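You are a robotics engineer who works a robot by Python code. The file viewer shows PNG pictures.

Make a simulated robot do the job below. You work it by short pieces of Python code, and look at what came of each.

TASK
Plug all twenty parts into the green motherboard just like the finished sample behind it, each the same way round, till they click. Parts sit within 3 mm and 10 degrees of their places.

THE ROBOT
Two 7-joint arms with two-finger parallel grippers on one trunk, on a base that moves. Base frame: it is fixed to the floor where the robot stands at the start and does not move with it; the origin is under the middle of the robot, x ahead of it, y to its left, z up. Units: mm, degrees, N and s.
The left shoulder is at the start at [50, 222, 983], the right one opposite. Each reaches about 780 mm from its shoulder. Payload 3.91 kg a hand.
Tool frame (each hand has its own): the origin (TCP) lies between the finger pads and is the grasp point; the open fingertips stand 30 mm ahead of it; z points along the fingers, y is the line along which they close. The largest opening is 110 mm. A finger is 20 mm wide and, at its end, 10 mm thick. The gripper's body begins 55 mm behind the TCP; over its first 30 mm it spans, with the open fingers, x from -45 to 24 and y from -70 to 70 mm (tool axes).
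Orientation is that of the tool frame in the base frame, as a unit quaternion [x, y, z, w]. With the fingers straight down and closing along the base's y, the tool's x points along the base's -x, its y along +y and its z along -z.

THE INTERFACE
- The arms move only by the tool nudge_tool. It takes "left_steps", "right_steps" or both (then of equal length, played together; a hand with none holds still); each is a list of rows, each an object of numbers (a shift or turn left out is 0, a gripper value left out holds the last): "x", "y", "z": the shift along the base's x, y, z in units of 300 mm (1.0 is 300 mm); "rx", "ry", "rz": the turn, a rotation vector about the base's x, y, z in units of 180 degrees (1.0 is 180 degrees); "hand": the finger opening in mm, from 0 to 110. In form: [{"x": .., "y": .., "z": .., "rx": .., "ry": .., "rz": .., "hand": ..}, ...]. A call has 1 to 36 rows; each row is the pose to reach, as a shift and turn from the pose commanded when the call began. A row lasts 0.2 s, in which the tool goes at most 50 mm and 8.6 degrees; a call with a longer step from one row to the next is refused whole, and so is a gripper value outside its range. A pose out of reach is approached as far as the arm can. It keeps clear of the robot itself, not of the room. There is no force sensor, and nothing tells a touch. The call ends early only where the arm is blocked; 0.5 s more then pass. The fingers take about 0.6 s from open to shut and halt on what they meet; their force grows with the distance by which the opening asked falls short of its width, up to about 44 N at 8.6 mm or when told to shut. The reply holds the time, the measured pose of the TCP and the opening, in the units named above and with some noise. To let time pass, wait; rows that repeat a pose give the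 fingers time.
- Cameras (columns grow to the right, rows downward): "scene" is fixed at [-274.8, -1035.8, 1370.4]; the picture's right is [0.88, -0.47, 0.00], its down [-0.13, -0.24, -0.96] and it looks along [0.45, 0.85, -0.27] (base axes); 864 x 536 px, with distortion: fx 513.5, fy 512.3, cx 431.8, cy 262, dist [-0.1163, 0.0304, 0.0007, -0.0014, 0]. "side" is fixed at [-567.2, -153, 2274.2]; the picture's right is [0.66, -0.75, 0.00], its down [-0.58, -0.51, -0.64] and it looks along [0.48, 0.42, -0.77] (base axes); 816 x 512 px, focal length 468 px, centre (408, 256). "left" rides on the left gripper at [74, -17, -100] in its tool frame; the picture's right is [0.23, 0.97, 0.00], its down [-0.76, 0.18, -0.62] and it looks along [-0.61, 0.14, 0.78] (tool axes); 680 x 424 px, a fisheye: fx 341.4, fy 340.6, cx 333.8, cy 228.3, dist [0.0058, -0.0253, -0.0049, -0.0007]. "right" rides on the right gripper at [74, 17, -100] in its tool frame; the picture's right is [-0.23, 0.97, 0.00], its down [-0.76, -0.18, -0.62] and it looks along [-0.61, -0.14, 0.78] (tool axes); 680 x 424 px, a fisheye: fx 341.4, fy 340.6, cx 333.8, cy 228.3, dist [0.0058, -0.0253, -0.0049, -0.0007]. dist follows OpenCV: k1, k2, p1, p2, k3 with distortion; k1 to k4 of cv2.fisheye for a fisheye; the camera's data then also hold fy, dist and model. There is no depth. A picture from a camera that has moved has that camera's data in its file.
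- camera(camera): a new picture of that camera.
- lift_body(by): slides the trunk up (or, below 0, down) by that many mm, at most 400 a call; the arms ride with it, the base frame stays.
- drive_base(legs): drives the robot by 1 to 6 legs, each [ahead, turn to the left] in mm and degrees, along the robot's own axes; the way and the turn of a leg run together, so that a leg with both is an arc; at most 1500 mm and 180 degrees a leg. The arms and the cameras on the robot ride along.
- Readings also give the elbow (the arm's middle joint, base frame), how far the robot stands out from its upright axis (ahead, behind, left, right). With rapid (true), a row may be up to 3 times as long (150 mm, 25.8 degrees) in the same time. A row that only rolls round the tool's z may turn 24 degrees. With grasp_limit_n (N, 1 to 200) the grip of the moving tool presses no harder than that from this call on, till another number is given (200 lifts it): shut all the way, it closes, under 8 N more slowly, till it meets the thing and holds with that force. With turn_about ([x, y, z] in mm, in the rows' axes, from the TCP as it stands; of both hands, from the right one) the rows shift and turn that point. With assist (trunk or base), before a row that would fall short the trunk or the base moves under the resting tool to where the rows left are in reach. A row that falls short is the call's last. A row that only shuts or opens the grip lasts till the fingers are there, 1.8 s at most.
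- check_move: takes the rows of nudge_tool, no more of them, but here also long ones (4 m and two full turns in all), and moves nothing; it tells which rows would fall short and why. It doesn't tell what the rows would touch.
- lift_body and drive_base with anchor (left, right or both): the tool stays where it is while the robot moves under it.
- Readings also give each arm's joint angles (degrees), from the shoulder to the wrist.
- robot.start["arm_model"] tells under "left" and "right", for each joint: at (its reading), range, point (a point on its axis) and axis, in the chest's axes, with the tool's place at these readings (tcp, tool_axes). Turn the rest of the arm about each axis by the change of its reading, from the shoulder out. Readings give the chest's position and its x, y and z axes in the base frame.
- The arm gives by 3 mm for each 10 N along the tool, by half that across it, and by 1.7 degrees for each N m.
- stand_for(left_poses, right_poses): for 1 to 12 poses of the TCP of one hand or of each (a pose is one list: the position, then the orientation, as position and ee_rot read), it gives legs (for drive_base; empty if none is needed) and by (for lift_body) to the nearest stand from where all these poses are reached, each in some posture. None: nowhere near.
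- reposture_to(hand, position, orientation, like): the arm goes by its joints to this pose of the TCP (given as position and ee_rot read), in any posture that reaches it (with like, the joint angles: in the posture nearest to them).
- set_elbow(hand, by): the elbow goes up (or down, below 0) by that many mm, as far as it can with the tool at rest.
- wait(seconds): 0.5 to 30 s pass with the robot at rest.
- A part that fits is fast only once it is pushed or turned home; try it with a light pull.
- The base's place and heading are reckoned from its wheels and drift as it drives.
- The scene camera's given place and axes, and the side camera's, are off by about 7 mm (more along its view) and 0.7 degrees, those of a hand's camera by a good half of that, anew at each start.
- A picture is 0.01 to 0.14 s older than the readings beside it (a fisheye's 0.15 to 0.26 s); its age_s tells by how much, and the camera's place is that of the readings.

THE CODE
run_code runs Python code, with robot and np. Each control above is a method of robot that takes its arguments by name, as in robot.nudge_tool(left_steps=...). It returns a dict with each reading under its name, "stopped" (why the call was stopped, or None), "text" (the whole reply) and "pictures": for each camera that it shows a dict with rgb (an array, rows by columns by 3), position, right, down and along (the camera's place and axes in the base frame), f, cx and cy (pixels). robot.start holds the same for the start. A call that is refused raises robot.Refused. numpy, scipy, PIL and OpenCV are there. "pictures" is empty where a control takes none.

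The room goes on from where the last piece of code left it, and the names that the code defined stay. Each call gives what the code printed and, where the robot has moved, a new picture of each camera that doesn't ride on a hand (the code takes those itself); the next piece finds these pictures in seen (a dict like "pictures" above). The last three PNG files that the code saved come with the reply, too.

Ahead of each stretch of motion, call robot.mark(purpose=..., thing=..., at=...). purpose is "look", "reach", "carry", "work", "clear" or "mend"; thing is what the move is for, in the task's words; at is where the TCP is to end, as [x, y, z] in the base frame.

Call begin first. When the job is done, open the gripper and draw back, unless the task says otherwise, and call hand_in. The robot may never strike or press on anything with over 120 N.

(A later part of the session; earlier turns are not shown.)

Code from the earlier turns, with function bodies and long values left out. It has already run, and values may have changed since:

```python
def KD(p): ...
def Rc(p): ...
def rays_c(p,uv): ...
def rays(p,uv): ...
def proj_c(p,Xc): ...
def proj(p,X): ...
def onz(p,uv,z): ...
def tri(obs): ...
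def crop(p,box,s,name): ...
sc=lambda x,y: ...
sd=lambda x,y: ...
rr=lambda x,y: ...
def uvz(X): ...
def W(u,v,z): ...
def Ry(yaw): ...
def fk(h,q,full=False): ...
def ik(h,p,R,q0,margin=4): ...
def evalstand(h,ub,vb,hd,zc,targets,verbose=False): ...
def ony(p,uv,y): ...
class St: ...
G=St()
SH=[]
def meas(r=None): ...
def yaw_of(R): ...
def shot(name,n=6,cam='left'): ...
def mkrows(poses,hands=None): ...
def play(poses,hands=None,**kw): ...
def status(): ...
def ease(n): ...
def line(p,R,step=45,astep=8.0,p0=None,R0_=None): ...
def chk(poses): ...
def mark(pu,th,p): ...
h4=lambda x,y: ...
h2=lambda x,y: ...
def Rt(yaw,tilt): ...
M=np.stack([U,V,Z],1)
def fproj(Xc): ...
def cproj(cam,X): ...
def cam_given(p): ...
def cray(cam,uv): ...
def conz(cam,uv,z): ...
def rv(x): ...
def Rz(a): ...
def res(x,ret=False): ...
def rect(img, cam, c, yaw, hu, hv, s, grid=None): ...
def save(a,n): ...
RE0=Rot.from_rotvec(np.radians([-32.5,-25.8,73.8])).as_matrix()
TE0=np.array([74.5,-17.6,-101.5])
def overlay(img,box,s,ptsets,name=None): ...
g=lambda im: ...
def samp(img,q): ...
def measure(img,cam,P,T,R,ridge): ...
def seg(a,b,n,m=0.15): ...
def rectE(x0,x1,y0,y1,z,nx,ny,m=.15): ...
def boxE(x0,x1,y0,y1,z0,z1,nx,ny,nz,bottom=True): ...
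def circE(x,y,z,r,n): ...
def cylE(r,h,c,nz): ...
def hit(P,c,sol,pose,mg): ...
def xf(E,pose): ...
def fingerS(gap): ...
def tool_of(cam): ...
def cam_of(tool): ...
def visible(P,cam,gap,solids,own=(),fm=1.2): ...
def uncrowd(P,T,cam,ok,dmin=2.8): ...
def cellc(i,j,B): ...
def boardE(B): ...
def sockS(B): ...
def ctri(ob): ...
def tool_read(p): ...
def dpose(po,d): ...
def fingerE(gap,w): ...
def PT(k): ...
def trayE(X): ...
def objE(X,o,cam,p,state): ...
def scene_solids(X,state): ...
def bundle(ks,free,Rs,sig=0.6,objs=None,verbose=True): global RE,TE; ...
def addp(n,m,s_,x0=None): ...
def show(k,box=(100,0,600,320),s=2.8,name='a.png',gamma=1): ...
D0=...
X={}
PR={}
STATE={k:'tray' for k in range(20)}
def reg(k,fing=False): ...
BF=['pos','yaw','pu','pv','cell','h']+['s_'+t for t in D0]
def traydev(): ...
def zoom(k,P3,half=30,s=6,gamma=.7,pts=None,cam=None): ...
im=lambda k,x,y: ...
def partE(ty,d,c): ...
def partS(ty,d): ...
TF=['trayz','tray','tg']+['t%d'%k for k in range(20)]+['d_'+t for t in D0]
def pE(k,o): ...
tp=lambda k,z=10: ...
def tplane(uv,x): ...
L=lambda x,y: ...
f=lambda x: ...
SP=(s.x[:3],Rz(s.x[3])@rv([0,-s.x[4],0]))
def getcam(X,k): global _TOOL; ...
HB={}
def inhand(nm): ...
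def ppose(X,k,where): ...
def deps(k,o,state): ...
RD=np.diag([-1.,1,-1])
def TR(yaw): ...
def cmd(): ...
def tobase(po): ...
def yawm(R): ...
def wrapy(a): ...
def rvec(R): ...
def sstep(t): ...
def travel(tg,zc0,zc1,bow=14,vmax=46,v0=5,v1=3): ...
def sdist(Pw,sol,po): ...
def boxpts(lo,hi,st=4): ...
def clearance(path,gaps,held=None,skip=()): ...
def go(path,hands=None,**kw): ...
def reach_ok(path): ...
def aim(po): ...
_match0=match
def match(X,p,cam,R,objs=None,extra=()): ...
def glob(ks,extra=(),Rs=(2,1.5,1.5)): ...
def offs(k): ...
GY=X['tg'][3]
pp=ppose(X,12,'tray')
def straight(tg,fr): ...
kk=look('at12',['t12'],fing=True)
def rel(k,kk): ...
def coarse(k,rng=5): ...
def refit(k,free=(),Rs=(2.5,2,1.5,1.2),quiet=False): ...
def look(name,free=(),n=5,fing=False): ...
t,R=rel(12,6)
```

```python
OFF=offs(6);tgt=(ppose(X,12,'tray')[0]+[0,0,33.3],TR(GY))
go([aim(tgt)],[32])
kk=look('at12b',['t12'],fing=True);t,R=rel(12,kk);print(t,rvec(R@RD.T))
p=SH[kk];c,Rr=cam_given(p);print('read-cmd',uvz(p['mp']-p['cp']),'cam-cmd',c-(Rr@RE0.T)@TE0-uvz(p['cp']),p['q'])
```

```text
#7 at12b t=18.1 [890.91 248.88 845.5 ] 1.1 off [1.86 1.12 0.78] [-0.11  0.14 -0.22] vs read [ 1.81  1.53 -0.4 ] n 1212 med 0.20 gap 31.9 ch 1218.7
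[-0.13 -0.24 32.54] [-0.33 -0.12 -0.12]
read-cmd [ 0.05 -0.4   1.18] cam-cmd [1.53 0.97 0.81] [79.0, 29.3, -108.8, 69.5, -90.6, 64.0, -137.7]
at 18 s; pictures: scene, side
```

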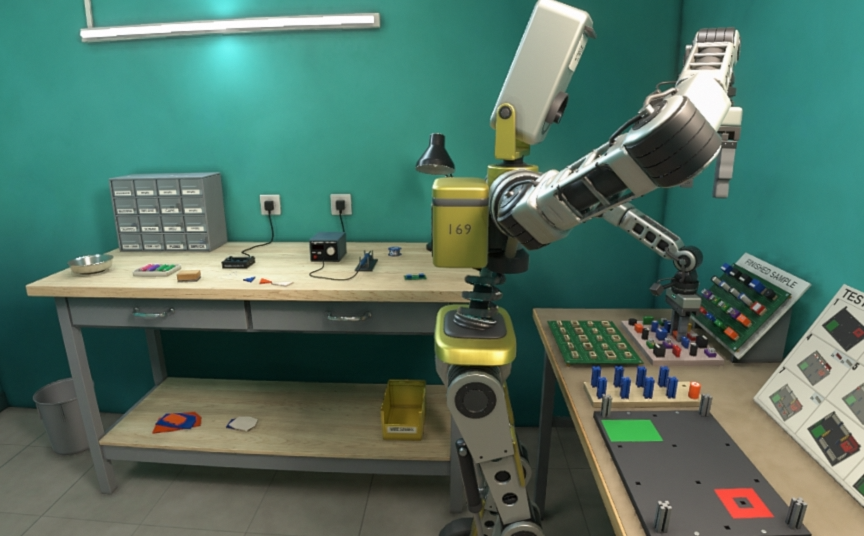

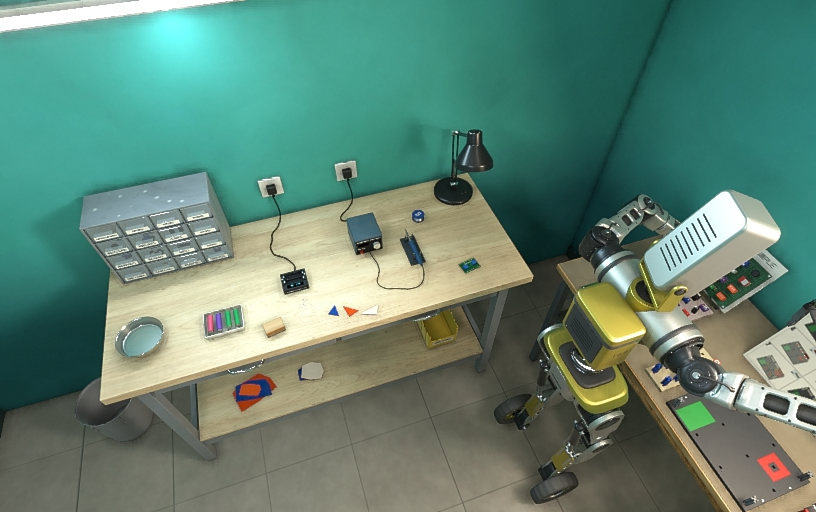

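```python
def tohand(k,kk):
    t,R=rel(k,kk);nm='h%d_%d'%(k,len(SH));a=np.degrees(np.arctan2((R@RD.T)[1,0],(R@RD.T)[0,0]));a90=90*np.round(a/90)
    HB[nm]=Rz(a90)@RD;rnd=PT(k)[0] in('cap','buz')
    addp(nm,[t[0],0,t[2],0,0,(a-a90) if rnd else 0],[.7,.4,.8,.5,1.,1.5 if rnd else .5]);STATE[k]=nm;return nm
def rehand(k):
    o=STATE[k];nm='h%d_%d'%(k,len(SH));HB[nm]=HB[o];addp(nm,X[o],[.5,.3,.6,.4,.8,1.5 if PT(k)[0] in('cap','buz') else .4]);STATE[k]=nm;return nm
go([cmd()],[0]);nm=tohand(12,7)
kk=look('grip12',[nm]);print(X[nm],SH[kk]['sd'][nm]);show(kk,(240,120,420,260),5,gamma=.7);
```

```text
#8 grip12 t=18.7 [890.73 248.72 845.37] 1.1 off [1.68 0.96 0.65] [-0.11  0.14 -0.26] vs read [ 1.67  1.51 -0.53] n 1155 med 0.19 gap 25.1 ch 1218.7
[-0.17  0.03 31.72 -0.02 -0.88  0.03] [0.26 0.17 0.45 0.44 0.41 0.37]
at 19 s; pictures: scene, side, a.png
```

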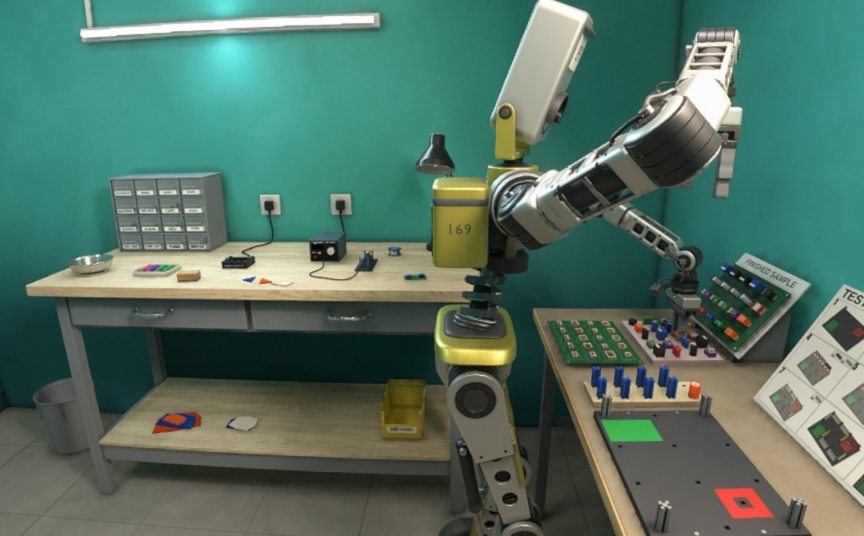

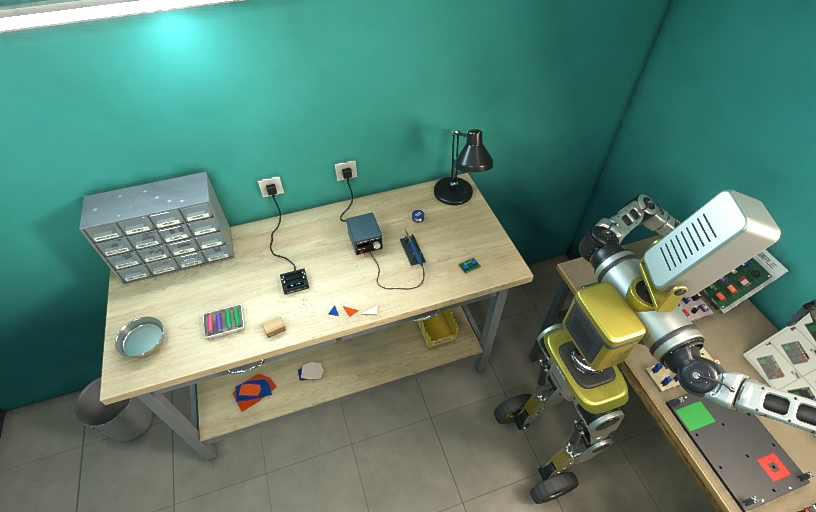

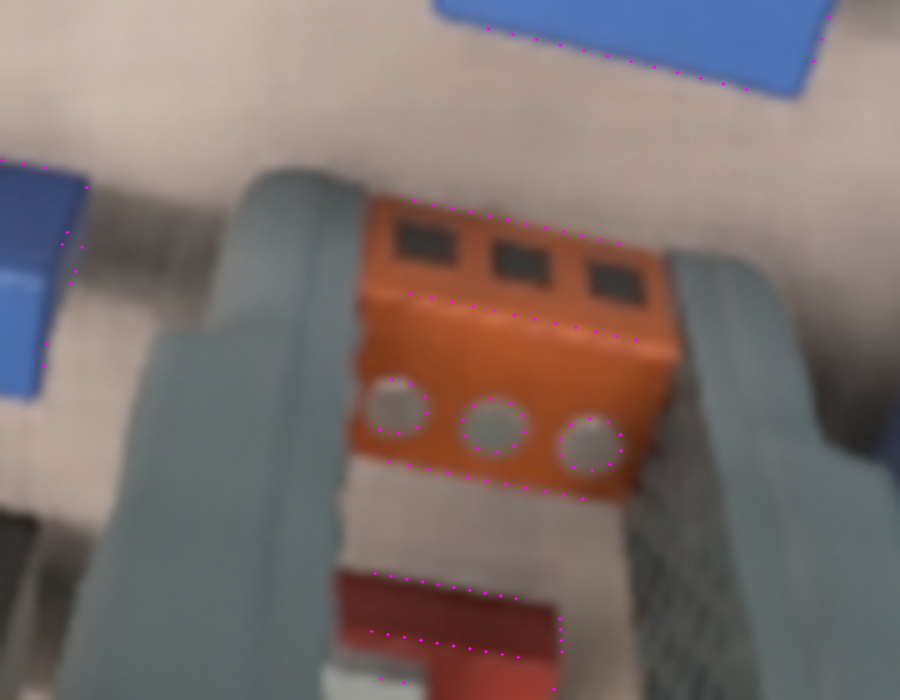

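```python
def tohand(k,kk):
    t,R=rel(k,kk);nm='h%d_%d'%(k,len(SH));a=np.degrees(np.arctan2((R@RD.T)[1,0],(R@RD.T)[0,0]));a90=90*np.round(a/90)
    HB[nm]=Rz(a90)@RD;rnd=PT(k)[0] in('cap','buz')
    addp(nm,[t[0],0,t[2],0,0,(a-a90) if rnd else 0],[.5,.3,.25,.3,.3,1. if rnd else .4]);STATE[k]=nm;return nm
addp(nm,[-.3,0,32.4,0,0,0],[.5,.3,.25,.3,.3,.4]);refit(8,[nm]);print(X[nm])
def seat_tool(k,cell,dz,flip=0):
    i,j=divmod(cell,5);Rb=Rz(X['yaw'][0]);c=X['pos']+Rb@cellc(i,j,X)+[0,0,dz];t,R=inhand(STATE[k]);Rt_=Rb@Rz(flip)@R.T
    yw=yawm(Rt_);Rt_=TR(yw)
    return (c-Rt_@(t+R@[0,0,-5])+[0,0,-5],Rt_)
OFF=[np.array([1.3,1.0,1.6]),np.array([-.1,.1,-.1])]
tg_=aim(seat_tool(12,0,13));path=travel(tg_,888,tg_[0][2]+8)
print(np.array([p[0] for p in path]).round(0).tolist(),clearance(path[2:],[25]*30,12),reach_ok(path))
```

```text
#8 grip12 t=18.7 [890.73 248.72 845.37] 1.1 off [1.68 0.96 0.65] [-0.11  0.14 -0.26] vs read [ 1.67  1.51 -0.53] n 1155 med 0.19 gap 25.1 ch 1218.7
[-0.38  0.1  32.31  0.02 -0.16  0.02]
[[889.0, 248.0, 855.0], [889.0, 248.0, 875.0], [874.0, 242.0, 892.0], [835.0, 228.0, 893.0], [794.0, 213.0, 892.0], [752.0, 198.0, 890.0], [711.0, 184.0, 887.0], [674.0, 170.0, 883.0], [644.0, 160.0, 880.0], [620.0, 151.0, 877.0], [602.0, 145.0, 873.0], [593.0, 141.0, 867.0], [593.0, 141.0, 861.0]] (11.4, 11, 0) every row is in reach
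at 19 s; pictures: scene, side
```

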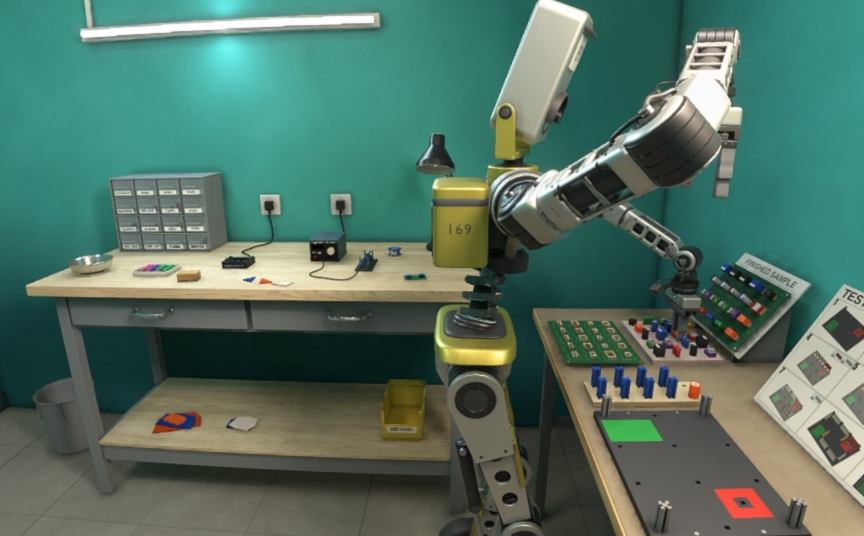

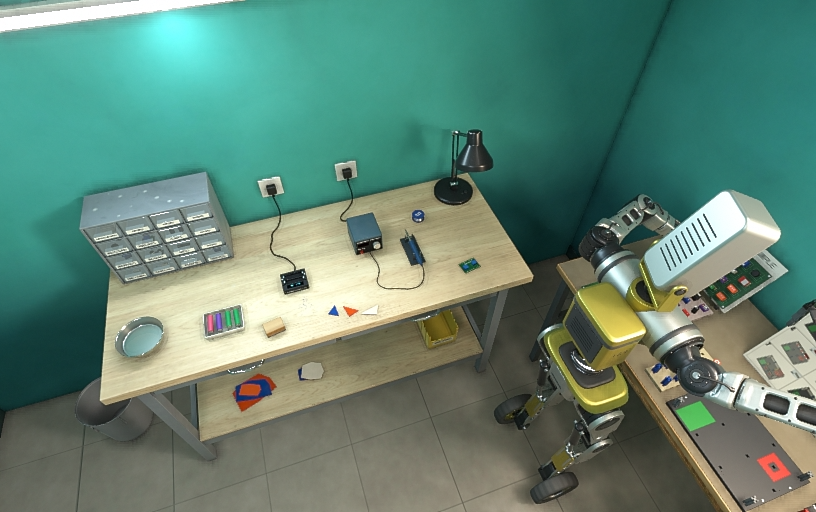

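```python
c0=cmd();path=[(c0[0]+[0,0,3.5],c0[1])]+path
mark('carry','orange terminal block',M@seat_tool(12,0,0)[0])
go(path);nm=rehand(12)
kk=look('hovS0',[nm]);print(X[nm]);show(kk,(160,60,640,320),2.6,gamma=.8)
def pose_on_board(k,kk,cell):
    getcam(X,kk);po=ppose(X,k,SH[kk]['state'][k]);i,j=divmod(cell,5);Rb=Rz(X['yaw'][0]);c=X['pos']+Rb@cellc(i,j,X)
    Rr=Rb.T@po[1];r=rvec(Rr@Rz(-180*np.round(np.degrees(np.arctan2(Rr[1,0],Rr[0,0]))/180)))
    return Rb.T@(po[0]-c),r,np.degrees(np.arctan2(Rr[1,0],Rr[0,0]))
print(pose_on_board(12,kk,0))
```

```text
#9 hovS0 t=21.9 [594.93 139.88 862.2 ] 1.1 off [ 1.63 -1.43  1.47] [-0.31  0.06 -0.2 ] vs read [ 0.42 -0.7   2.  ] n 476 med 0.14 gap 25.1 ch 1215.8
[-0.11  0.13 31.99  0.    1.07  0.05]
(array([ 0.01, -2.53, 13.18]), array([-0.21,  1.04, -0.13]), np.float64(-0.1305439423589265))
at 22 s; pictures: scene, side, a.png
```

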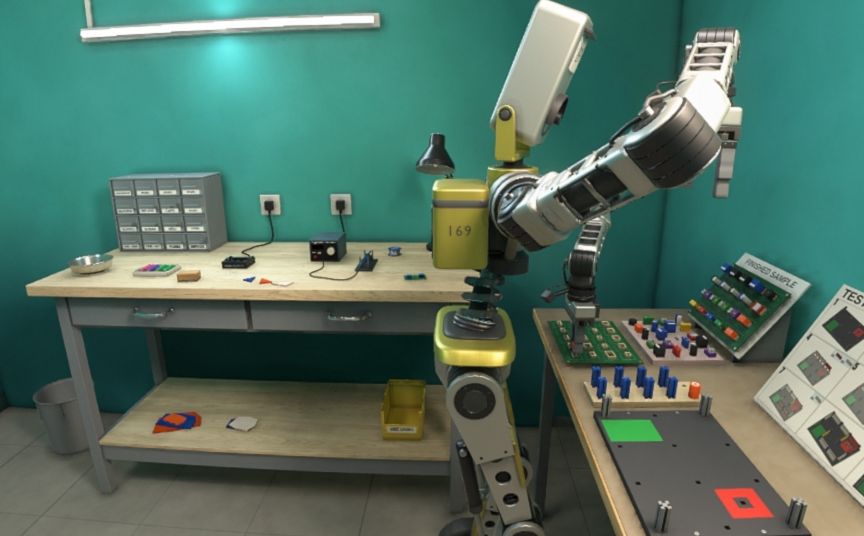

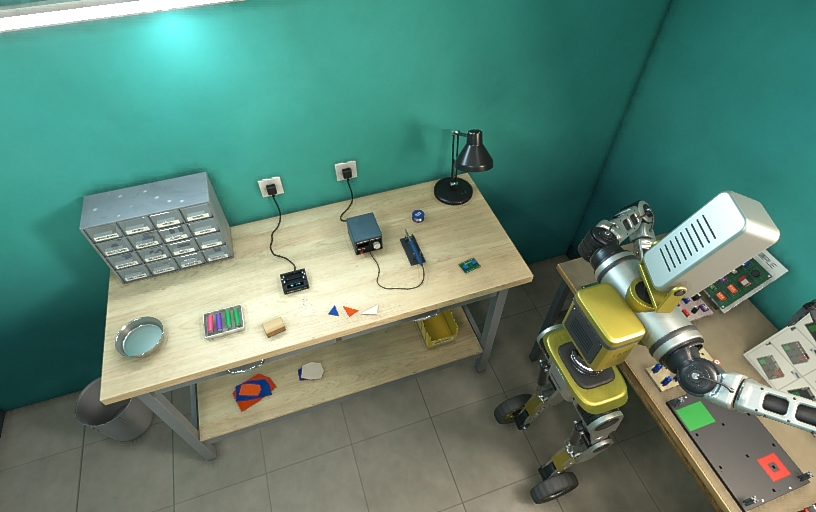

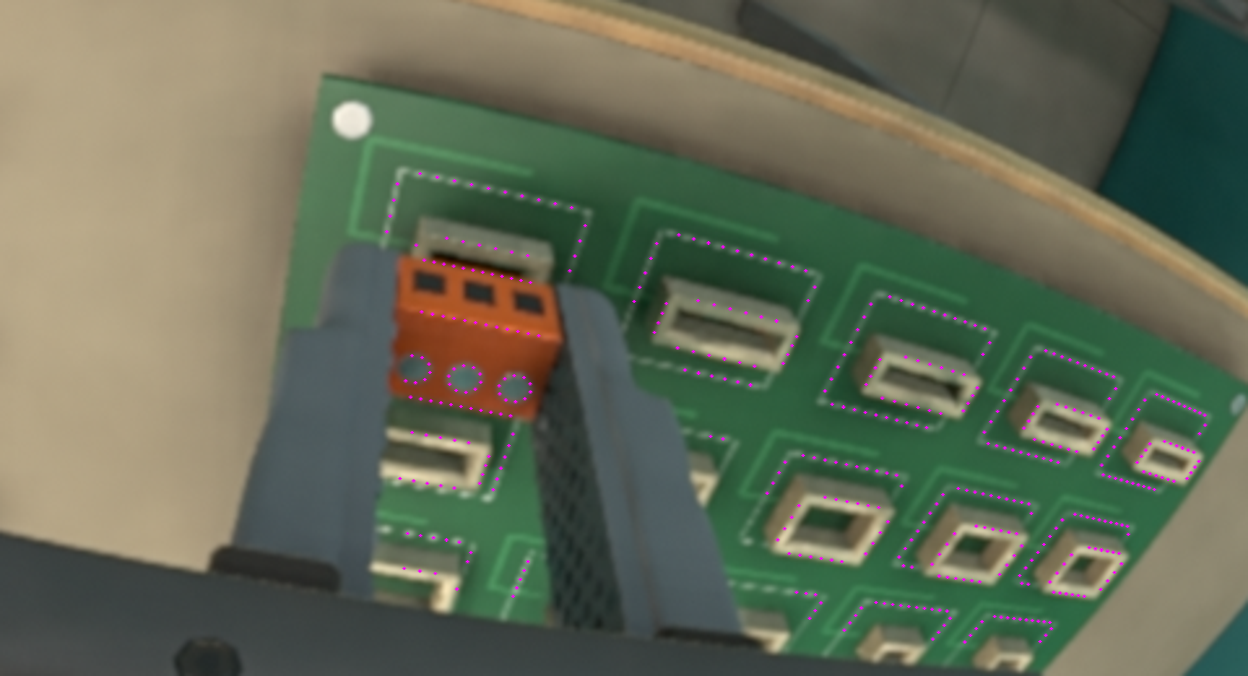

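```python
def rehand(k,loose=False):
    o=STATE[k];nm='h%d_%d'%(k,len(SH));HB[nm]=HB[o];addp(nm,X[o],[.5,.3,.8,.4,1.,1.5] if loose else [.3,.2,.2,.2,.2,1. if PT(k)[0] in('cap','buz') else .3]);STATE[k]=nm;return nm
addp(nm,X['h12_8'],[.3,.2,.2,.2,.2,.3]);refit(9,[nm]);print(X[nm])
OFF=offs(9);go([aim(seat_tool(12,0,9.5))])
nm=rehand(12);kk=look('mouth0',[nm]);print(X[nm],pose_on_board(12,kk,0));show(kk,(260,100,420,240),5,gamma=.7);
```

```text
#9 hovS0 t=21.9 [594.93 139.88 862.2 ] 1.1 off [ 1.63 -1.43  1.47] [-0.31  0.06 -0.2 ] vs read [ 0.42 -0.7   2.  ] n 476 med 0.14 gap 25.1 ch 1215.8
[-0.49  0.14 32.22  0.03 -0.11  0.01]
#10 mouth0 t=22.6 [595.02 143.07 857.71] 1.1 off [ 2.16 -0.63  0.44] [-0.06  0.04 -0.26] vs read [ 0.24 -2.1   0.51] n 452 med 0.14 gap 25.1 ch 1215.8
[-0.51  0.11 32.17  0.   -0.04  0.06] (array([0.57, 0.9 , 8.53]), array([ 0.25, -0.06, -0.11]), np.float64(-0.11253058596414811))
at 23 s; pictures: scene, side, a.png
```

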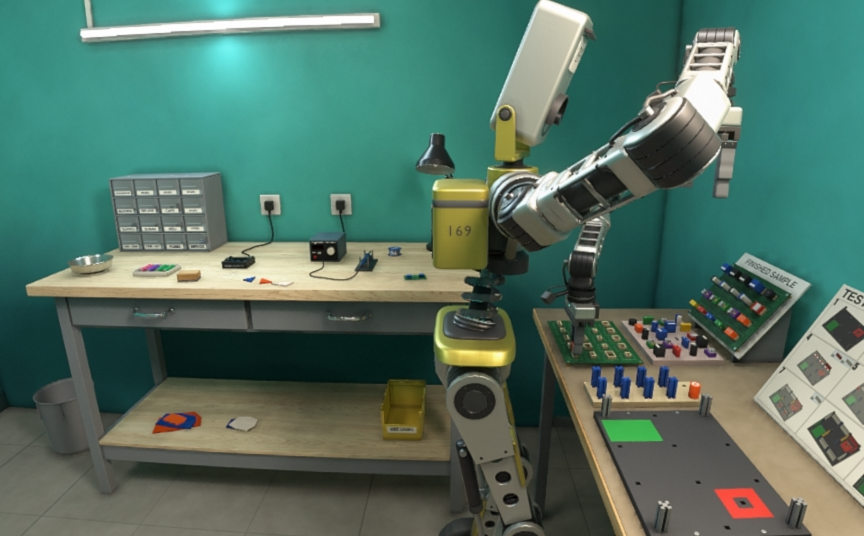

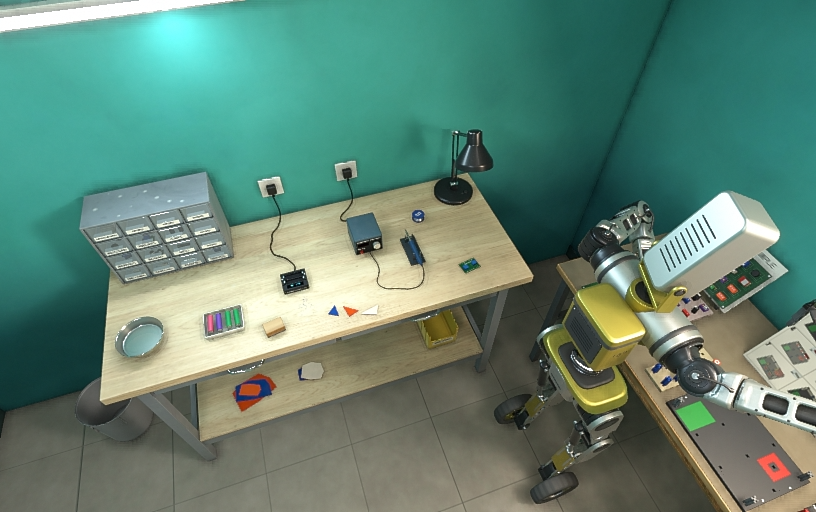

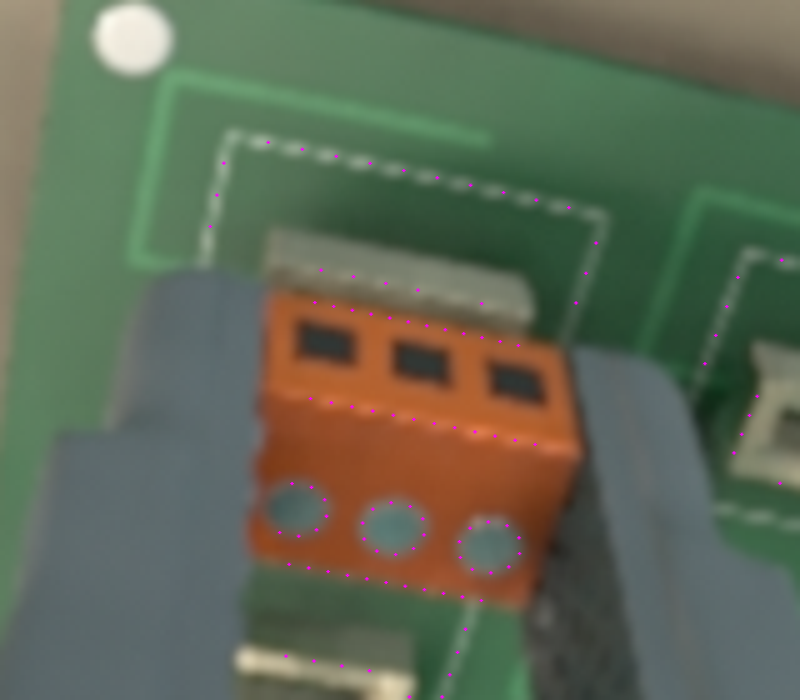

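```python
OFF=offs(10);OFF[0]+=[0,.3,0]
go([aim(seat_tool(12,0,7.5)),aim(seat_tool(12,0,4)),aim(seat_tool(12,0,1))])
nm=rehand(12);kk=look('in0',[nm]);print(X[nm],pose_on_board(12,kk,0));show(kk,(260,100,420,240),5,gamma=.7);
```

```text
#11 in0 t=23.4 [594.54 142.61 851.84] 1.6 off [ 2.21 -0.02  2.1 ] [-0.25 -0.1   0.1 ] vs read [ 1.63 -0.27  0.54] n 418 med 0.12 gap 25.1 ch 1215.9
[-0.47  0.12 32.11 -0.01  0.03  0.13] (array([0.09, 0.22, 2.71]), array([-0.18, -0.1 ,  0.29]), np.float64(0.29124288937851467))
at 23 s; pictures: scene, side, a.png
```

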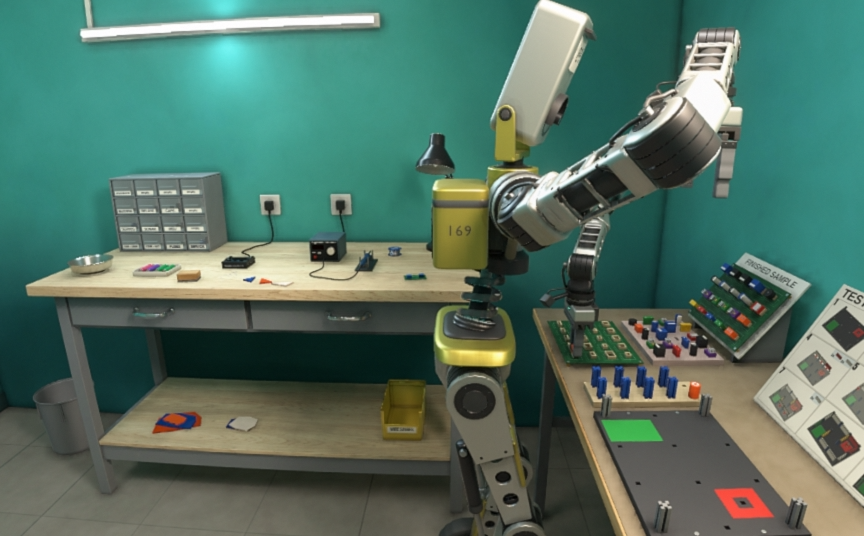

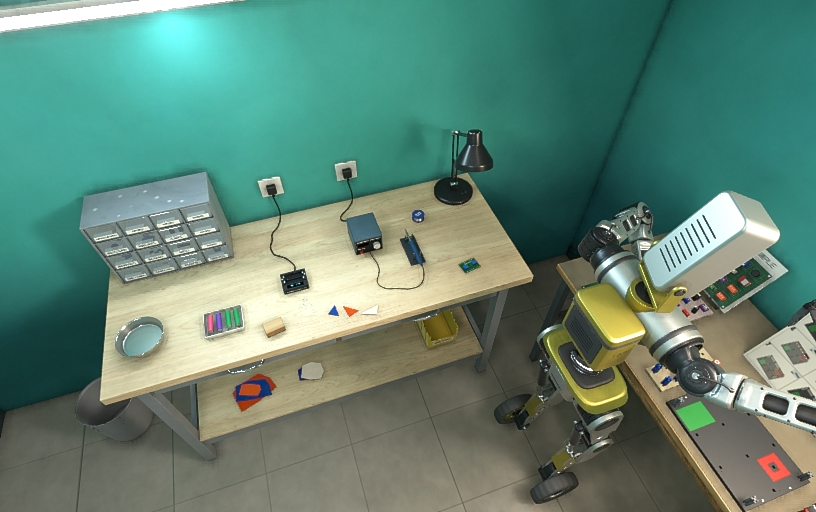

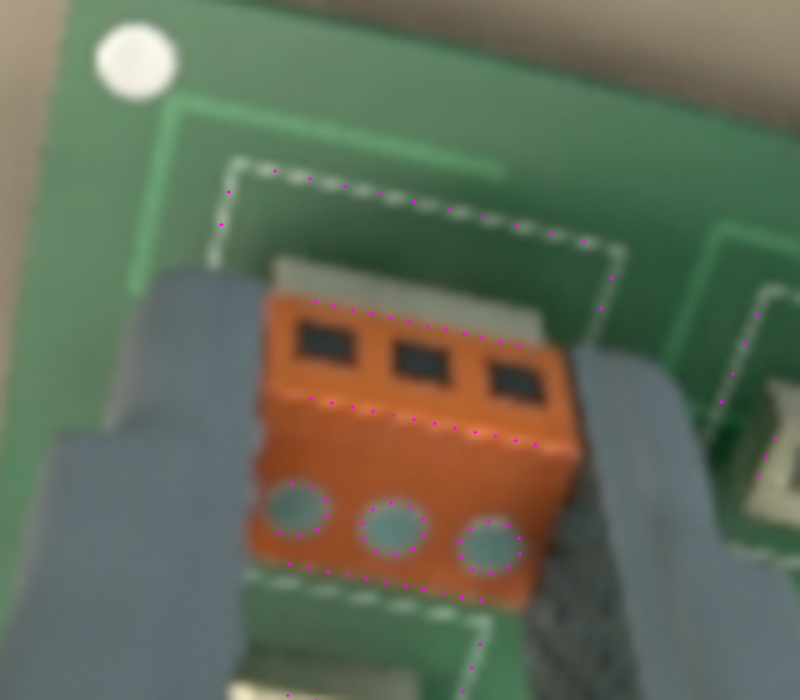

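```python
mark('work','orange terminal block',M@seat_tool(12,0,0)[0])
OFF=[np.array([2.2,0,.6]),offs(11)[1]*.5]
go([aim(seat_tool(12,0,-2)),aim(seat_tool(12,0,-5))])
nm=rehand(12);kk=look('press0',[nm]);print(X[nm],pose_on_board(12,kk,0));show(kk,(260,100,420,240),5,gamma=.7);
```

```text
#12 press0 t=24.1 [594.85 142.38 849.95] 1.4 off [2.52 0.1  6.41] [-0.28 -0.09  0.13] vs read [ 1.28 -1.12  0.85] n 423 med 0.13 gap 25.1 ch 1216.2
[-0.41  0.15 32.06 -0.03  0.1   0.18] (array([0.28, 0.03, 0.87]), array([-0.12,  0.07,  0.03]), np.float64(0.02787760084728662))
at 24 s; pictures: scene, side, a.png
```

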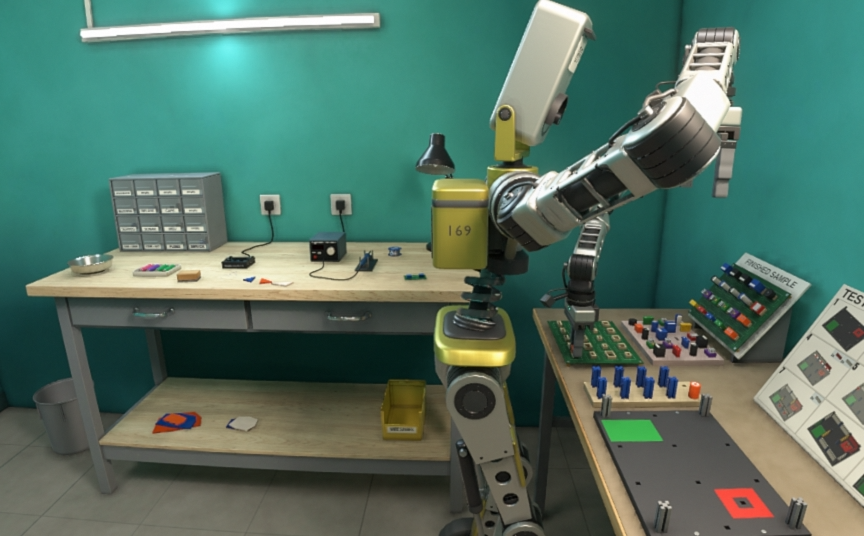

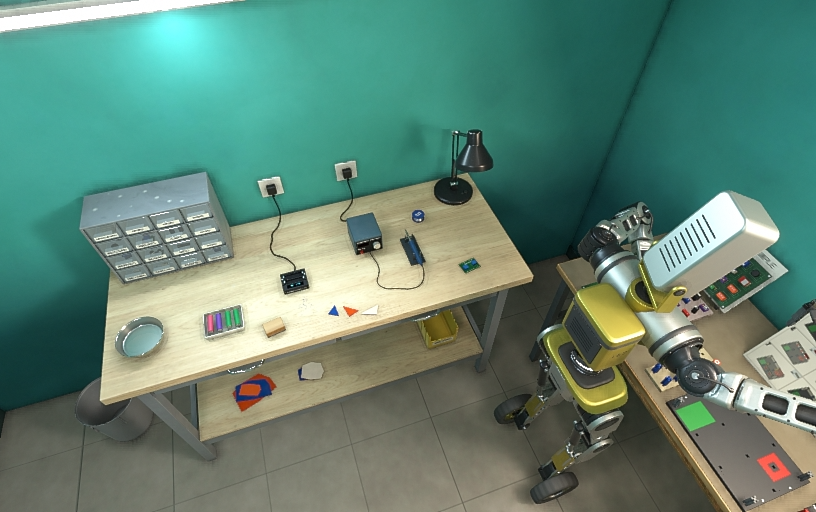

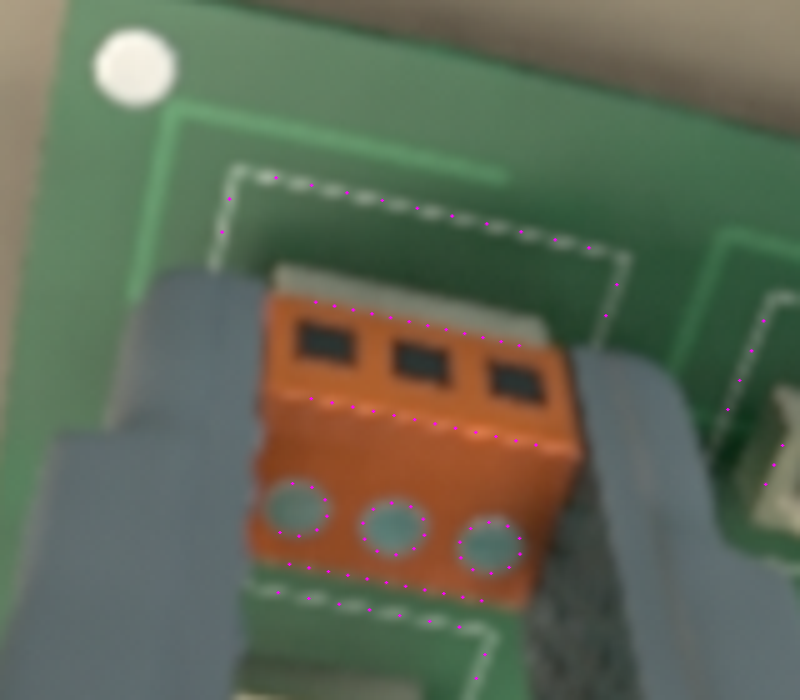

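```python
go([aim(seat_tool(12,0,3.2))])
nm=rehand(12);kk=look('pull0',[nm]);print(X[nm],pose_on_board(12,kk,0))
# the sample, mapped onto the board's frame
ps=dict(SH[4]);SH.append(ps);ks=len(SH)-1
Rb=Rz(X['yaw'][0]);Rm=Rb@SP[1].T;o_=X['pos']-[0,0,X['h'][0]]
getcam(X,4);tl=SH[4]['_tool'];ps['read']=(o_+Rm@(tl[0]-SP[0]),Rm@tl[1]);ps['state']={};ps['fing']=False;ps['name']='sample_as_board'
addp('c%d'%ks,np.zeros(6),[5,5,5,2,2,2])
ASSIGN={0:12,1:9,2:11,3:5,4:18,5:3,6:6,7:1,8:14,9:15,10:17,11:8,12:10,13:19,14:2,15:4,16:7,17:0,18:16,19:13}
for c,k in ASSIGN.items(): ps['state'][k]=c;addp('p%d'%k,[0,0,0,1],[.2,.2,.3,2])
bundle([ks],['c%d'%ks],[5,4,3,2],objs=['board']+list(range(20)))
bundle([ks],['c%d'%ks]+['p%d'%k for k in range(20)],[2,2,1.5],objs=['board']+list(range(20)))
print(X['c%d'%ks]);print([(PT(k)[0],round(float(X['p%d'%k][3]),1)) for c,k in ASSIGN.items()])
show(ks,(100,0,560,310),2.6);
```

```text
#13 pull0 t=24.7 [594.88 142.33 849.97] 1.4 off [ 2.48  0.07 -1.71] [-0.2  -0.03  0.1 ] vs read [ 1.8  -0.06 -1.03] n 421 med 0.12 gap 25.1 ch 1215.6
[-0.36  0.15 32.01 -0.04  0.17  0.23] (array([0.23, 0.03, 0.94]), array([-0.03,  0.18, -0.  ]), np.float64(-0.001884329982205607))
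fit {14: (1793, 0.19)}
fit {14: (1763, 0.16)}
[ 0.78  0.14 -0.82 -0.1   0.31  0.12]
[('ter', 1.4), ('fus', 0.5), ('fus', 0.6), ('fus', 1.1), ('fus', 1.4), ('ter', 1.6), ('mod', 1.5), ('mod', 1.3), ('mod', 1.9), ('mod', 1.6), ('red', 0.9), ('cap', 1.6), ('cap', 1.0), ('cap', 1.1), ('cap', 0.5), ('buz', 1.0), ('rel', 1.0), ('rel', 1.6), ('rel', 1.3), ('rel', 1.0)]
at 25 s; pictures: scene, side, a.png
```

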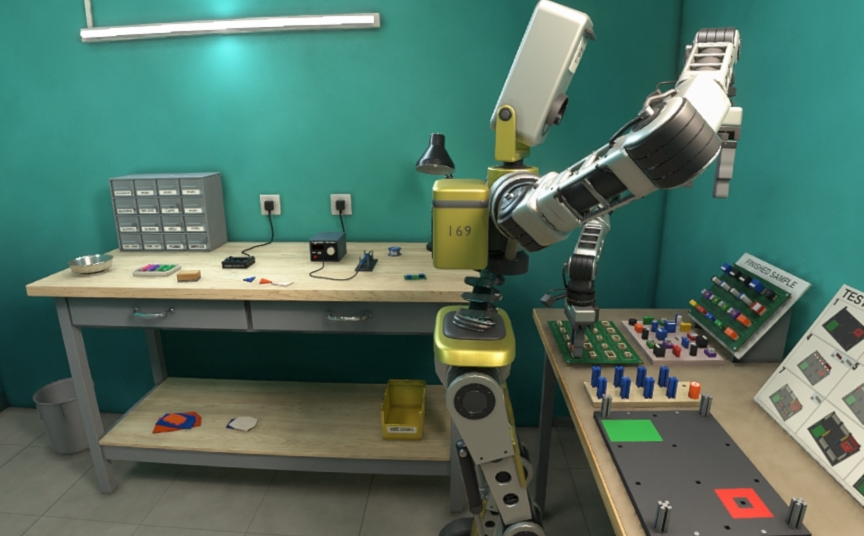

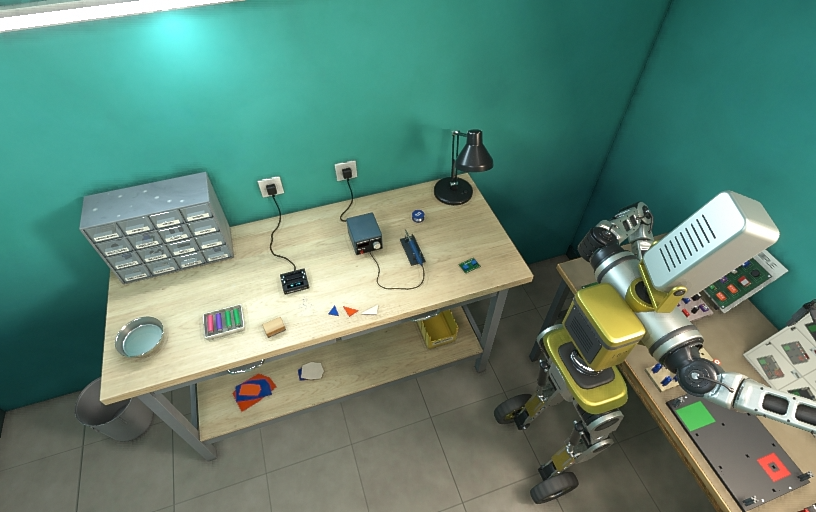

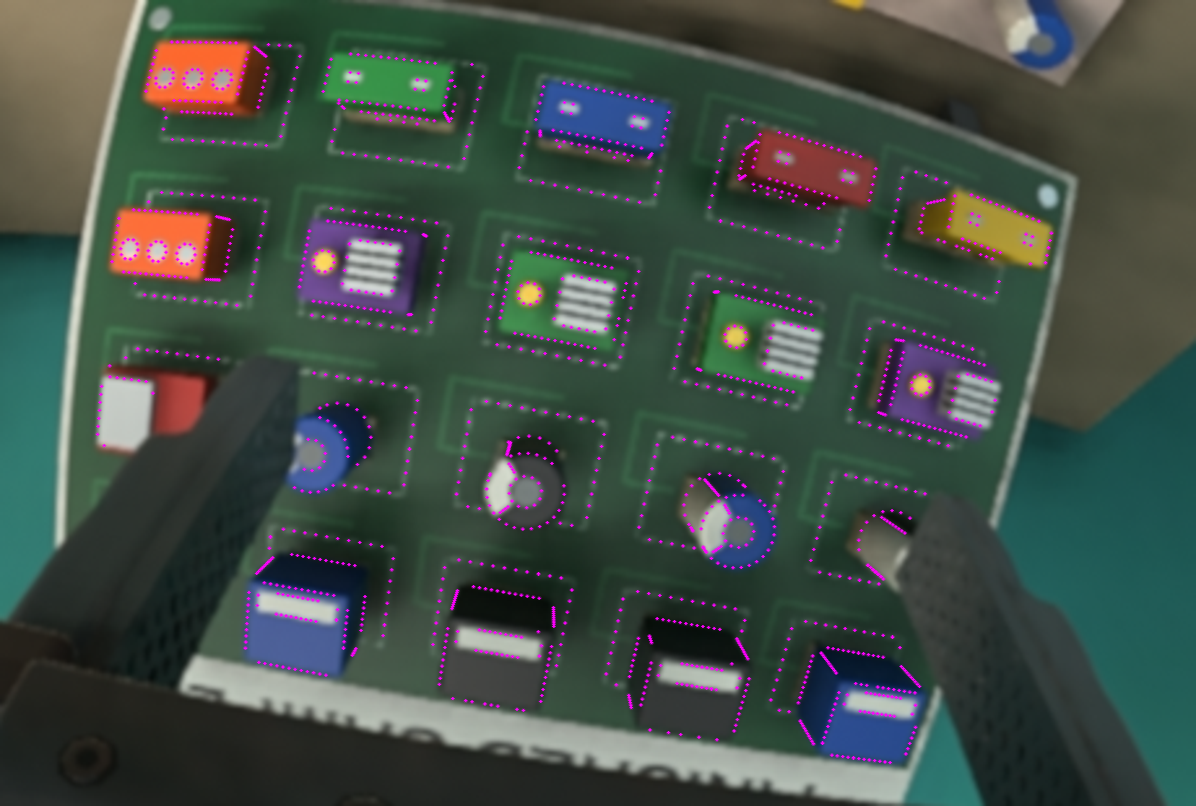

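```python
src=r'''
BASE=np.array([1.9,.5,.7])
def height(k): d=X['d_'+PT(k)[0]];return max(s_[3] if s_[0]=='c' else s_[2][2] for s_ in partS(PT(k)[0],d))+.7
def name(k): return PT(k)[1]+' '+{'ter':'terminal block','fus':'fuse','mod':'module','red':'module','cap':'capacitor','buz':'buzzer','rel':'relay'}[PT(k)[0]]
def width(k,yaw):
    d=X['d_'+PT(k)[0]]
    return d[0] if PT(k)[0] in('cap','buz') or (yaw-PT(k)[2])%180 else d[1]
def top_along(a,b,skip=(),rad=48):
    z=X['pos'][2]+1
    for k,w in STATE.items():
        if k in skip or w is None or (isinstance(w,str) and w[0]=='h'): continue
        p=ppose(X,k,w)[0];d=(b-a)[:2];t=np.clip((p-a)[:2]@d/(d@d),0,1)
        if np.linalg.norm(p[:2]-a[:2]-t*d)<rad: z=max(z,p[2]+height(k))
    return z
def placed(k,cell,kk):
    t,r,a=pose_on_board(k,kk,cell);addp('p%d'%k,[0,0,180*np.round(a/180),1.0],[.25,.25,.5,.4]);STATE[k]=cell
def grasp_tool(k,yaw,dz=0): 
    pp=ppose(X,k,'tray');return (pp[0]+[0,0,GZ[PT(k)[0]]+dz],TR(X['tg'][3]+yaw))
GZ={'ter':33.3,'fus':33.5,'mod':32.,'red':32.,'cap':35,'buz':32.6,'rel':34}
def plan_reach(k,yaw,rel_open,prev):
    global OFF
    OFF=[BASE+[0,0,.6],np.array([-.1,.05,-.1])];tg=aim(grasp_tool(k,yaw,7));c=cmd()
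    d=(tg[0]-c[0]);mid=c[0]+d*.5
    z0=top_along(c[0],mid)+30+4;z1=top_along(mid,tg[0])+30+6
    path=travel(tg,z0,z1,bow=12);op=round(width(k,yaw)+10.5,1)
    hands=[rel_open if (i<3) else op for i in range(len(path))]
    return [c]+path,[rel_open]+hands
def check(path,hands,held=None,start=0,need=2.5):
    cl=clearance(path,hands,held) if not start else min(clearance_from(path,hands,held,start),(1e9,))
    t=reach_ok(path);print('rows',len(path),'clear',cl,t)
    return cl[0]>=need and t.startswith('every row')
def clearance_from(path,hands,held,start):
    sv=(G.p,G.R);G.p,G.R=tobase(path[start-1])
    try: return clearance(path[start:],hands[start:],held)
    finally: G.p,G.R=sv
def do_reach(k,yaw,path,hands,prev):
    mark('clear',name(prev),M@(path[0][0]+[0,0,25]))
    go(path[:1],hands[:1])
    mark('reach',name(k),M@grasp_tool(k,yaw)[0])
    go(path[1:],hands[1:]);kk=look('hov%d'%k,['t%d'%k]);t,R=rel(k,kk);print('  part in tool',t,'tray dev',X['t%d'%k]);return kk
def settle(kk,f=.35):
    o=offs(kk);return [o[0]+(BASE-o[0])*[f,f,.6],o[1]*.6]
def do_grasp(k,yaw,kk):
    global OFF
    assert SH[kk]['med']<.3
    OFF=settle(kk);a=aim(grasp_tool(k,yaw));w=width(k,yaw)
    go([aim(grasp_tool(k,yaw,2.5)),a,a],[None,None,0])
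    kk=look('grip%d'%k,['t%d'%k]);t,R=rel(k,kk);nm=tohand(k,kk);SH[kk]['state'][k]=nm
    bundle([kk],[nm],(2,1.5,1.2),objs=[k],verbose=False);print('  rel',t,'in hand',X[nm],'w',round(w,1))
    assert abs(SH[kk]['gap']-w)<3.5
    return kk
def plan_carry(k,cell,flip):
    global OFF
    o=offs(len(SH)-1);OFF=[BASE+[0,0,.5],np.array([-.1,.05,-.1])];tg=aim(seat_tool(k,cell,13.5,flip));c=cmd();hz=X[STATE[k]][2]
    mid=(c[0]+tg[0])/2
    z0=top_along(c[0],mid)+hz+9+5;z1=max(top_along(mid,tg[0],rad=42)+hz+9+4,tg[0][2]+6)
    return [(c[0]+[0,0,3.5],c[1])]+travel(tg,z0,z1,bow=12,v0=7)
def do_carry(k,cell,flip,path):
    mark('carry',name(k),M@seat_tool(k,cell,1,flip)[0])
    go(path);nm=rehand(k);kk=look('hovS%d'%cell,[nm]);rep(k,kk,cell);return kk
def rep(k,kk,cell):
    t,r,a=pose_on_board(k,kk,cell);nm=SH[kk]['state'][k];print('  on board',t,r,'hand',X[nm],'n',len(SH[kk]['ms'].get(k,[[]])[0]));return t,r,a
def do_insert(k,cell,flip,kk,press=-5):
    global OFF
    assert SH[kk]['med']<.3
    t,r,a=pose_on_board(k,kk,cell);st=lambda dz:aim(seat_tool(k,cell,dz,flip))
    OFF=settle(kk,.3)
    for it in range(3):
        go([st(10.3)]);nm=rehand(k);kk=look('mouth%d'%cell,[nm]);t,r,a=rep(k,kk,cell);OFF=settle(kk,.15)
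        if np.hypot(t[0],t[1])<1.3: break
    mark('work',name(k),M@seat_tool(k,cell,1,flip)[0])
    go([st(8),st(4.5),st(0.5),st(press+1.5),st(press)]);nm=rehand(k);kk=look('press%d'%cell,[nm]);t,r,a=rep(k,kk,cell)
    return kk,t
def do_pull(k,cell,flip,t0):
    go([aim(seat_tool(k,cell,t0[2]+2.4,flip))]);nm=rehand(k);kk=look('pull%d'%cell,[nm]);t,r,a=rep(k,kk,cell)
    dz=SH[kk]['_tool'][0][2]-SH[kk-1]['_tool'][0][2];ok=t[2]<1.8 and dz<.5
    print('  rose by %.2f'%dz,'HOLDS' if ok else 'LOOSE?');return kk,ok
def strip(ks,name='a.png',box=(250,105,410,245),s=2.4):
    save(np.hstack([show(k,box,s,None,.7) for k in ks]),name)
'''
open('lib5.py','w').write(src);exec(src)
placed(12,0,13)
path,hands=plan_reach(9,0,34,12);print(np.array([p[0] for p in path]).round(0).tolist(),hands);ok=check(path,hands)
```

```text
[[592.0, 142.0, 852.0], [592.0, 142.0, 862.0], [601.0, 150.0, 873.0], [625.0, 169.0, 876.0], [656.0, 194.0, 879.0], [690.0, 222.0, 881.0], [725.0, 250.0, 882.0], [758.0, 278.0, 883.0], [788.0, 303.0, 883.0], [813.0, 323.0, 882.0], [833.0, 339.0, 880.0], [843.0, 347.0, 871.0], [843.0, 347.0, 858.0], [843.0, 347.0, 852.0]] [34, 34, 34, 34, np.float64(22.2), np.float64(22.2), np.float64(22.2), np.float64(22.2), np.float64(22.2), np.float64(22.2), np.float64(22.2), np.float64(22.2), np.float64(22.2), np.float64(22.2)]
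rows 14 clear (2.6, 12, 2) every row is in reach
at 25 s; pictures: scene, side
```

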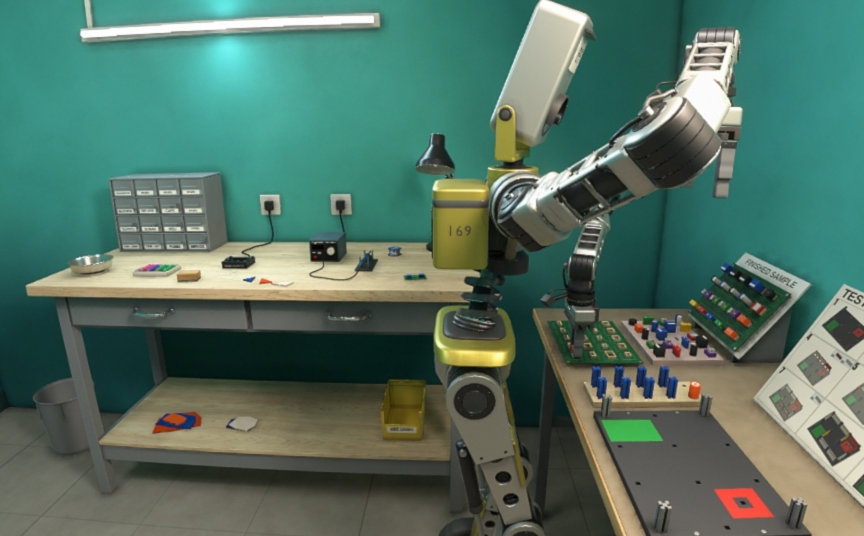

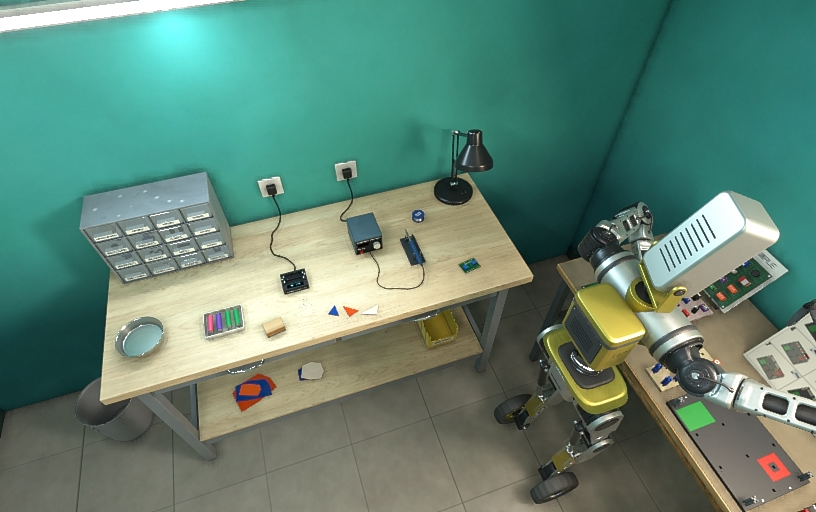

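```python
s4=open('lib4.py').read();a=s4.index('def travel');b=s4.index('def sdist')
tsrc=s4[a:b].replace("    c=np.r_[0,np.cumsum(np.maximum","    v=np.minimum(v,np.sqrt(14**2+2*13*np.abs(sm-s[359])))\n    if zc0>p0[2]: v=np.minimum(v,np.sqrt(14**2+2*13*np.abs(sm-s[60])))\n    c=np.r_[0,np.cumsum(np.maximum")
exec(tsrc);open('lib6.py','w').write(tsrc)
def plan_reach(k,yaw,rel_open,prev):
    global OFF
    OFF=[BASE+[0,0,.6],np.array([-.1,.05,-.1])];tg=aim(grasp_tool(k,yaw,7));c=cmd()
    mid=(tg[0]+c[0])*.5
    z0=top_along(c[0],mid)+30+5;z1=top_along(mid,tg[0])+30+7
    path=travel(tg,z0,z1,bow=12);op=float(round(width(k,yaw)+10.5,1))
    hands=[rel_open if (i<4) else op for i in range(len(path))]
    return [c]+path,[rel_open]+hands
path,hands=plan_reach(9,0,34,12);print(np.array([p[0] for p in path]).round(0).tolist())
if check(path,hands):
    kk=do_reach(9,0,path,hands,12);show(kk,(60,0,640,320),2);
```

```text
[[592.0, 142.0, 852.0], [592.0, 142.0, 862.0], [599.0, 147.0, 873.0], [619.0, 164.0, 877.0], [650.0, 189.0, 880.0], [686.0, 218.0, 882.0], [721.0, 248.0, 883.0], [756.0, 276.0, 884.0], [788.0, 302.0, 884.0], [814.0, 323.0, 883.0], [834.0, 340.0, 881.0], [843.0, 347.0, 872.0], [843.0, 347.0, 859.0], [843.0, 347.0, 852.0]]
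rows 14 clear (3.5, 12, 2) every row is in reach
#15 hov9 t=28.2 [844.54 348.36 853.8 ] 1.4 off [1.66 1.31 1.64] [ 0.1  -0.01  0.13] vs read [ 0.16  0.37 -1.4 ] n 1005 med 0.24 gap 22.9 ch 1215.4
  part in tool [-0.17 -0.88 40.84] tray dev [-0.11  0.06  0.09]
at 28 s; pictures: scene, side, a.png
```

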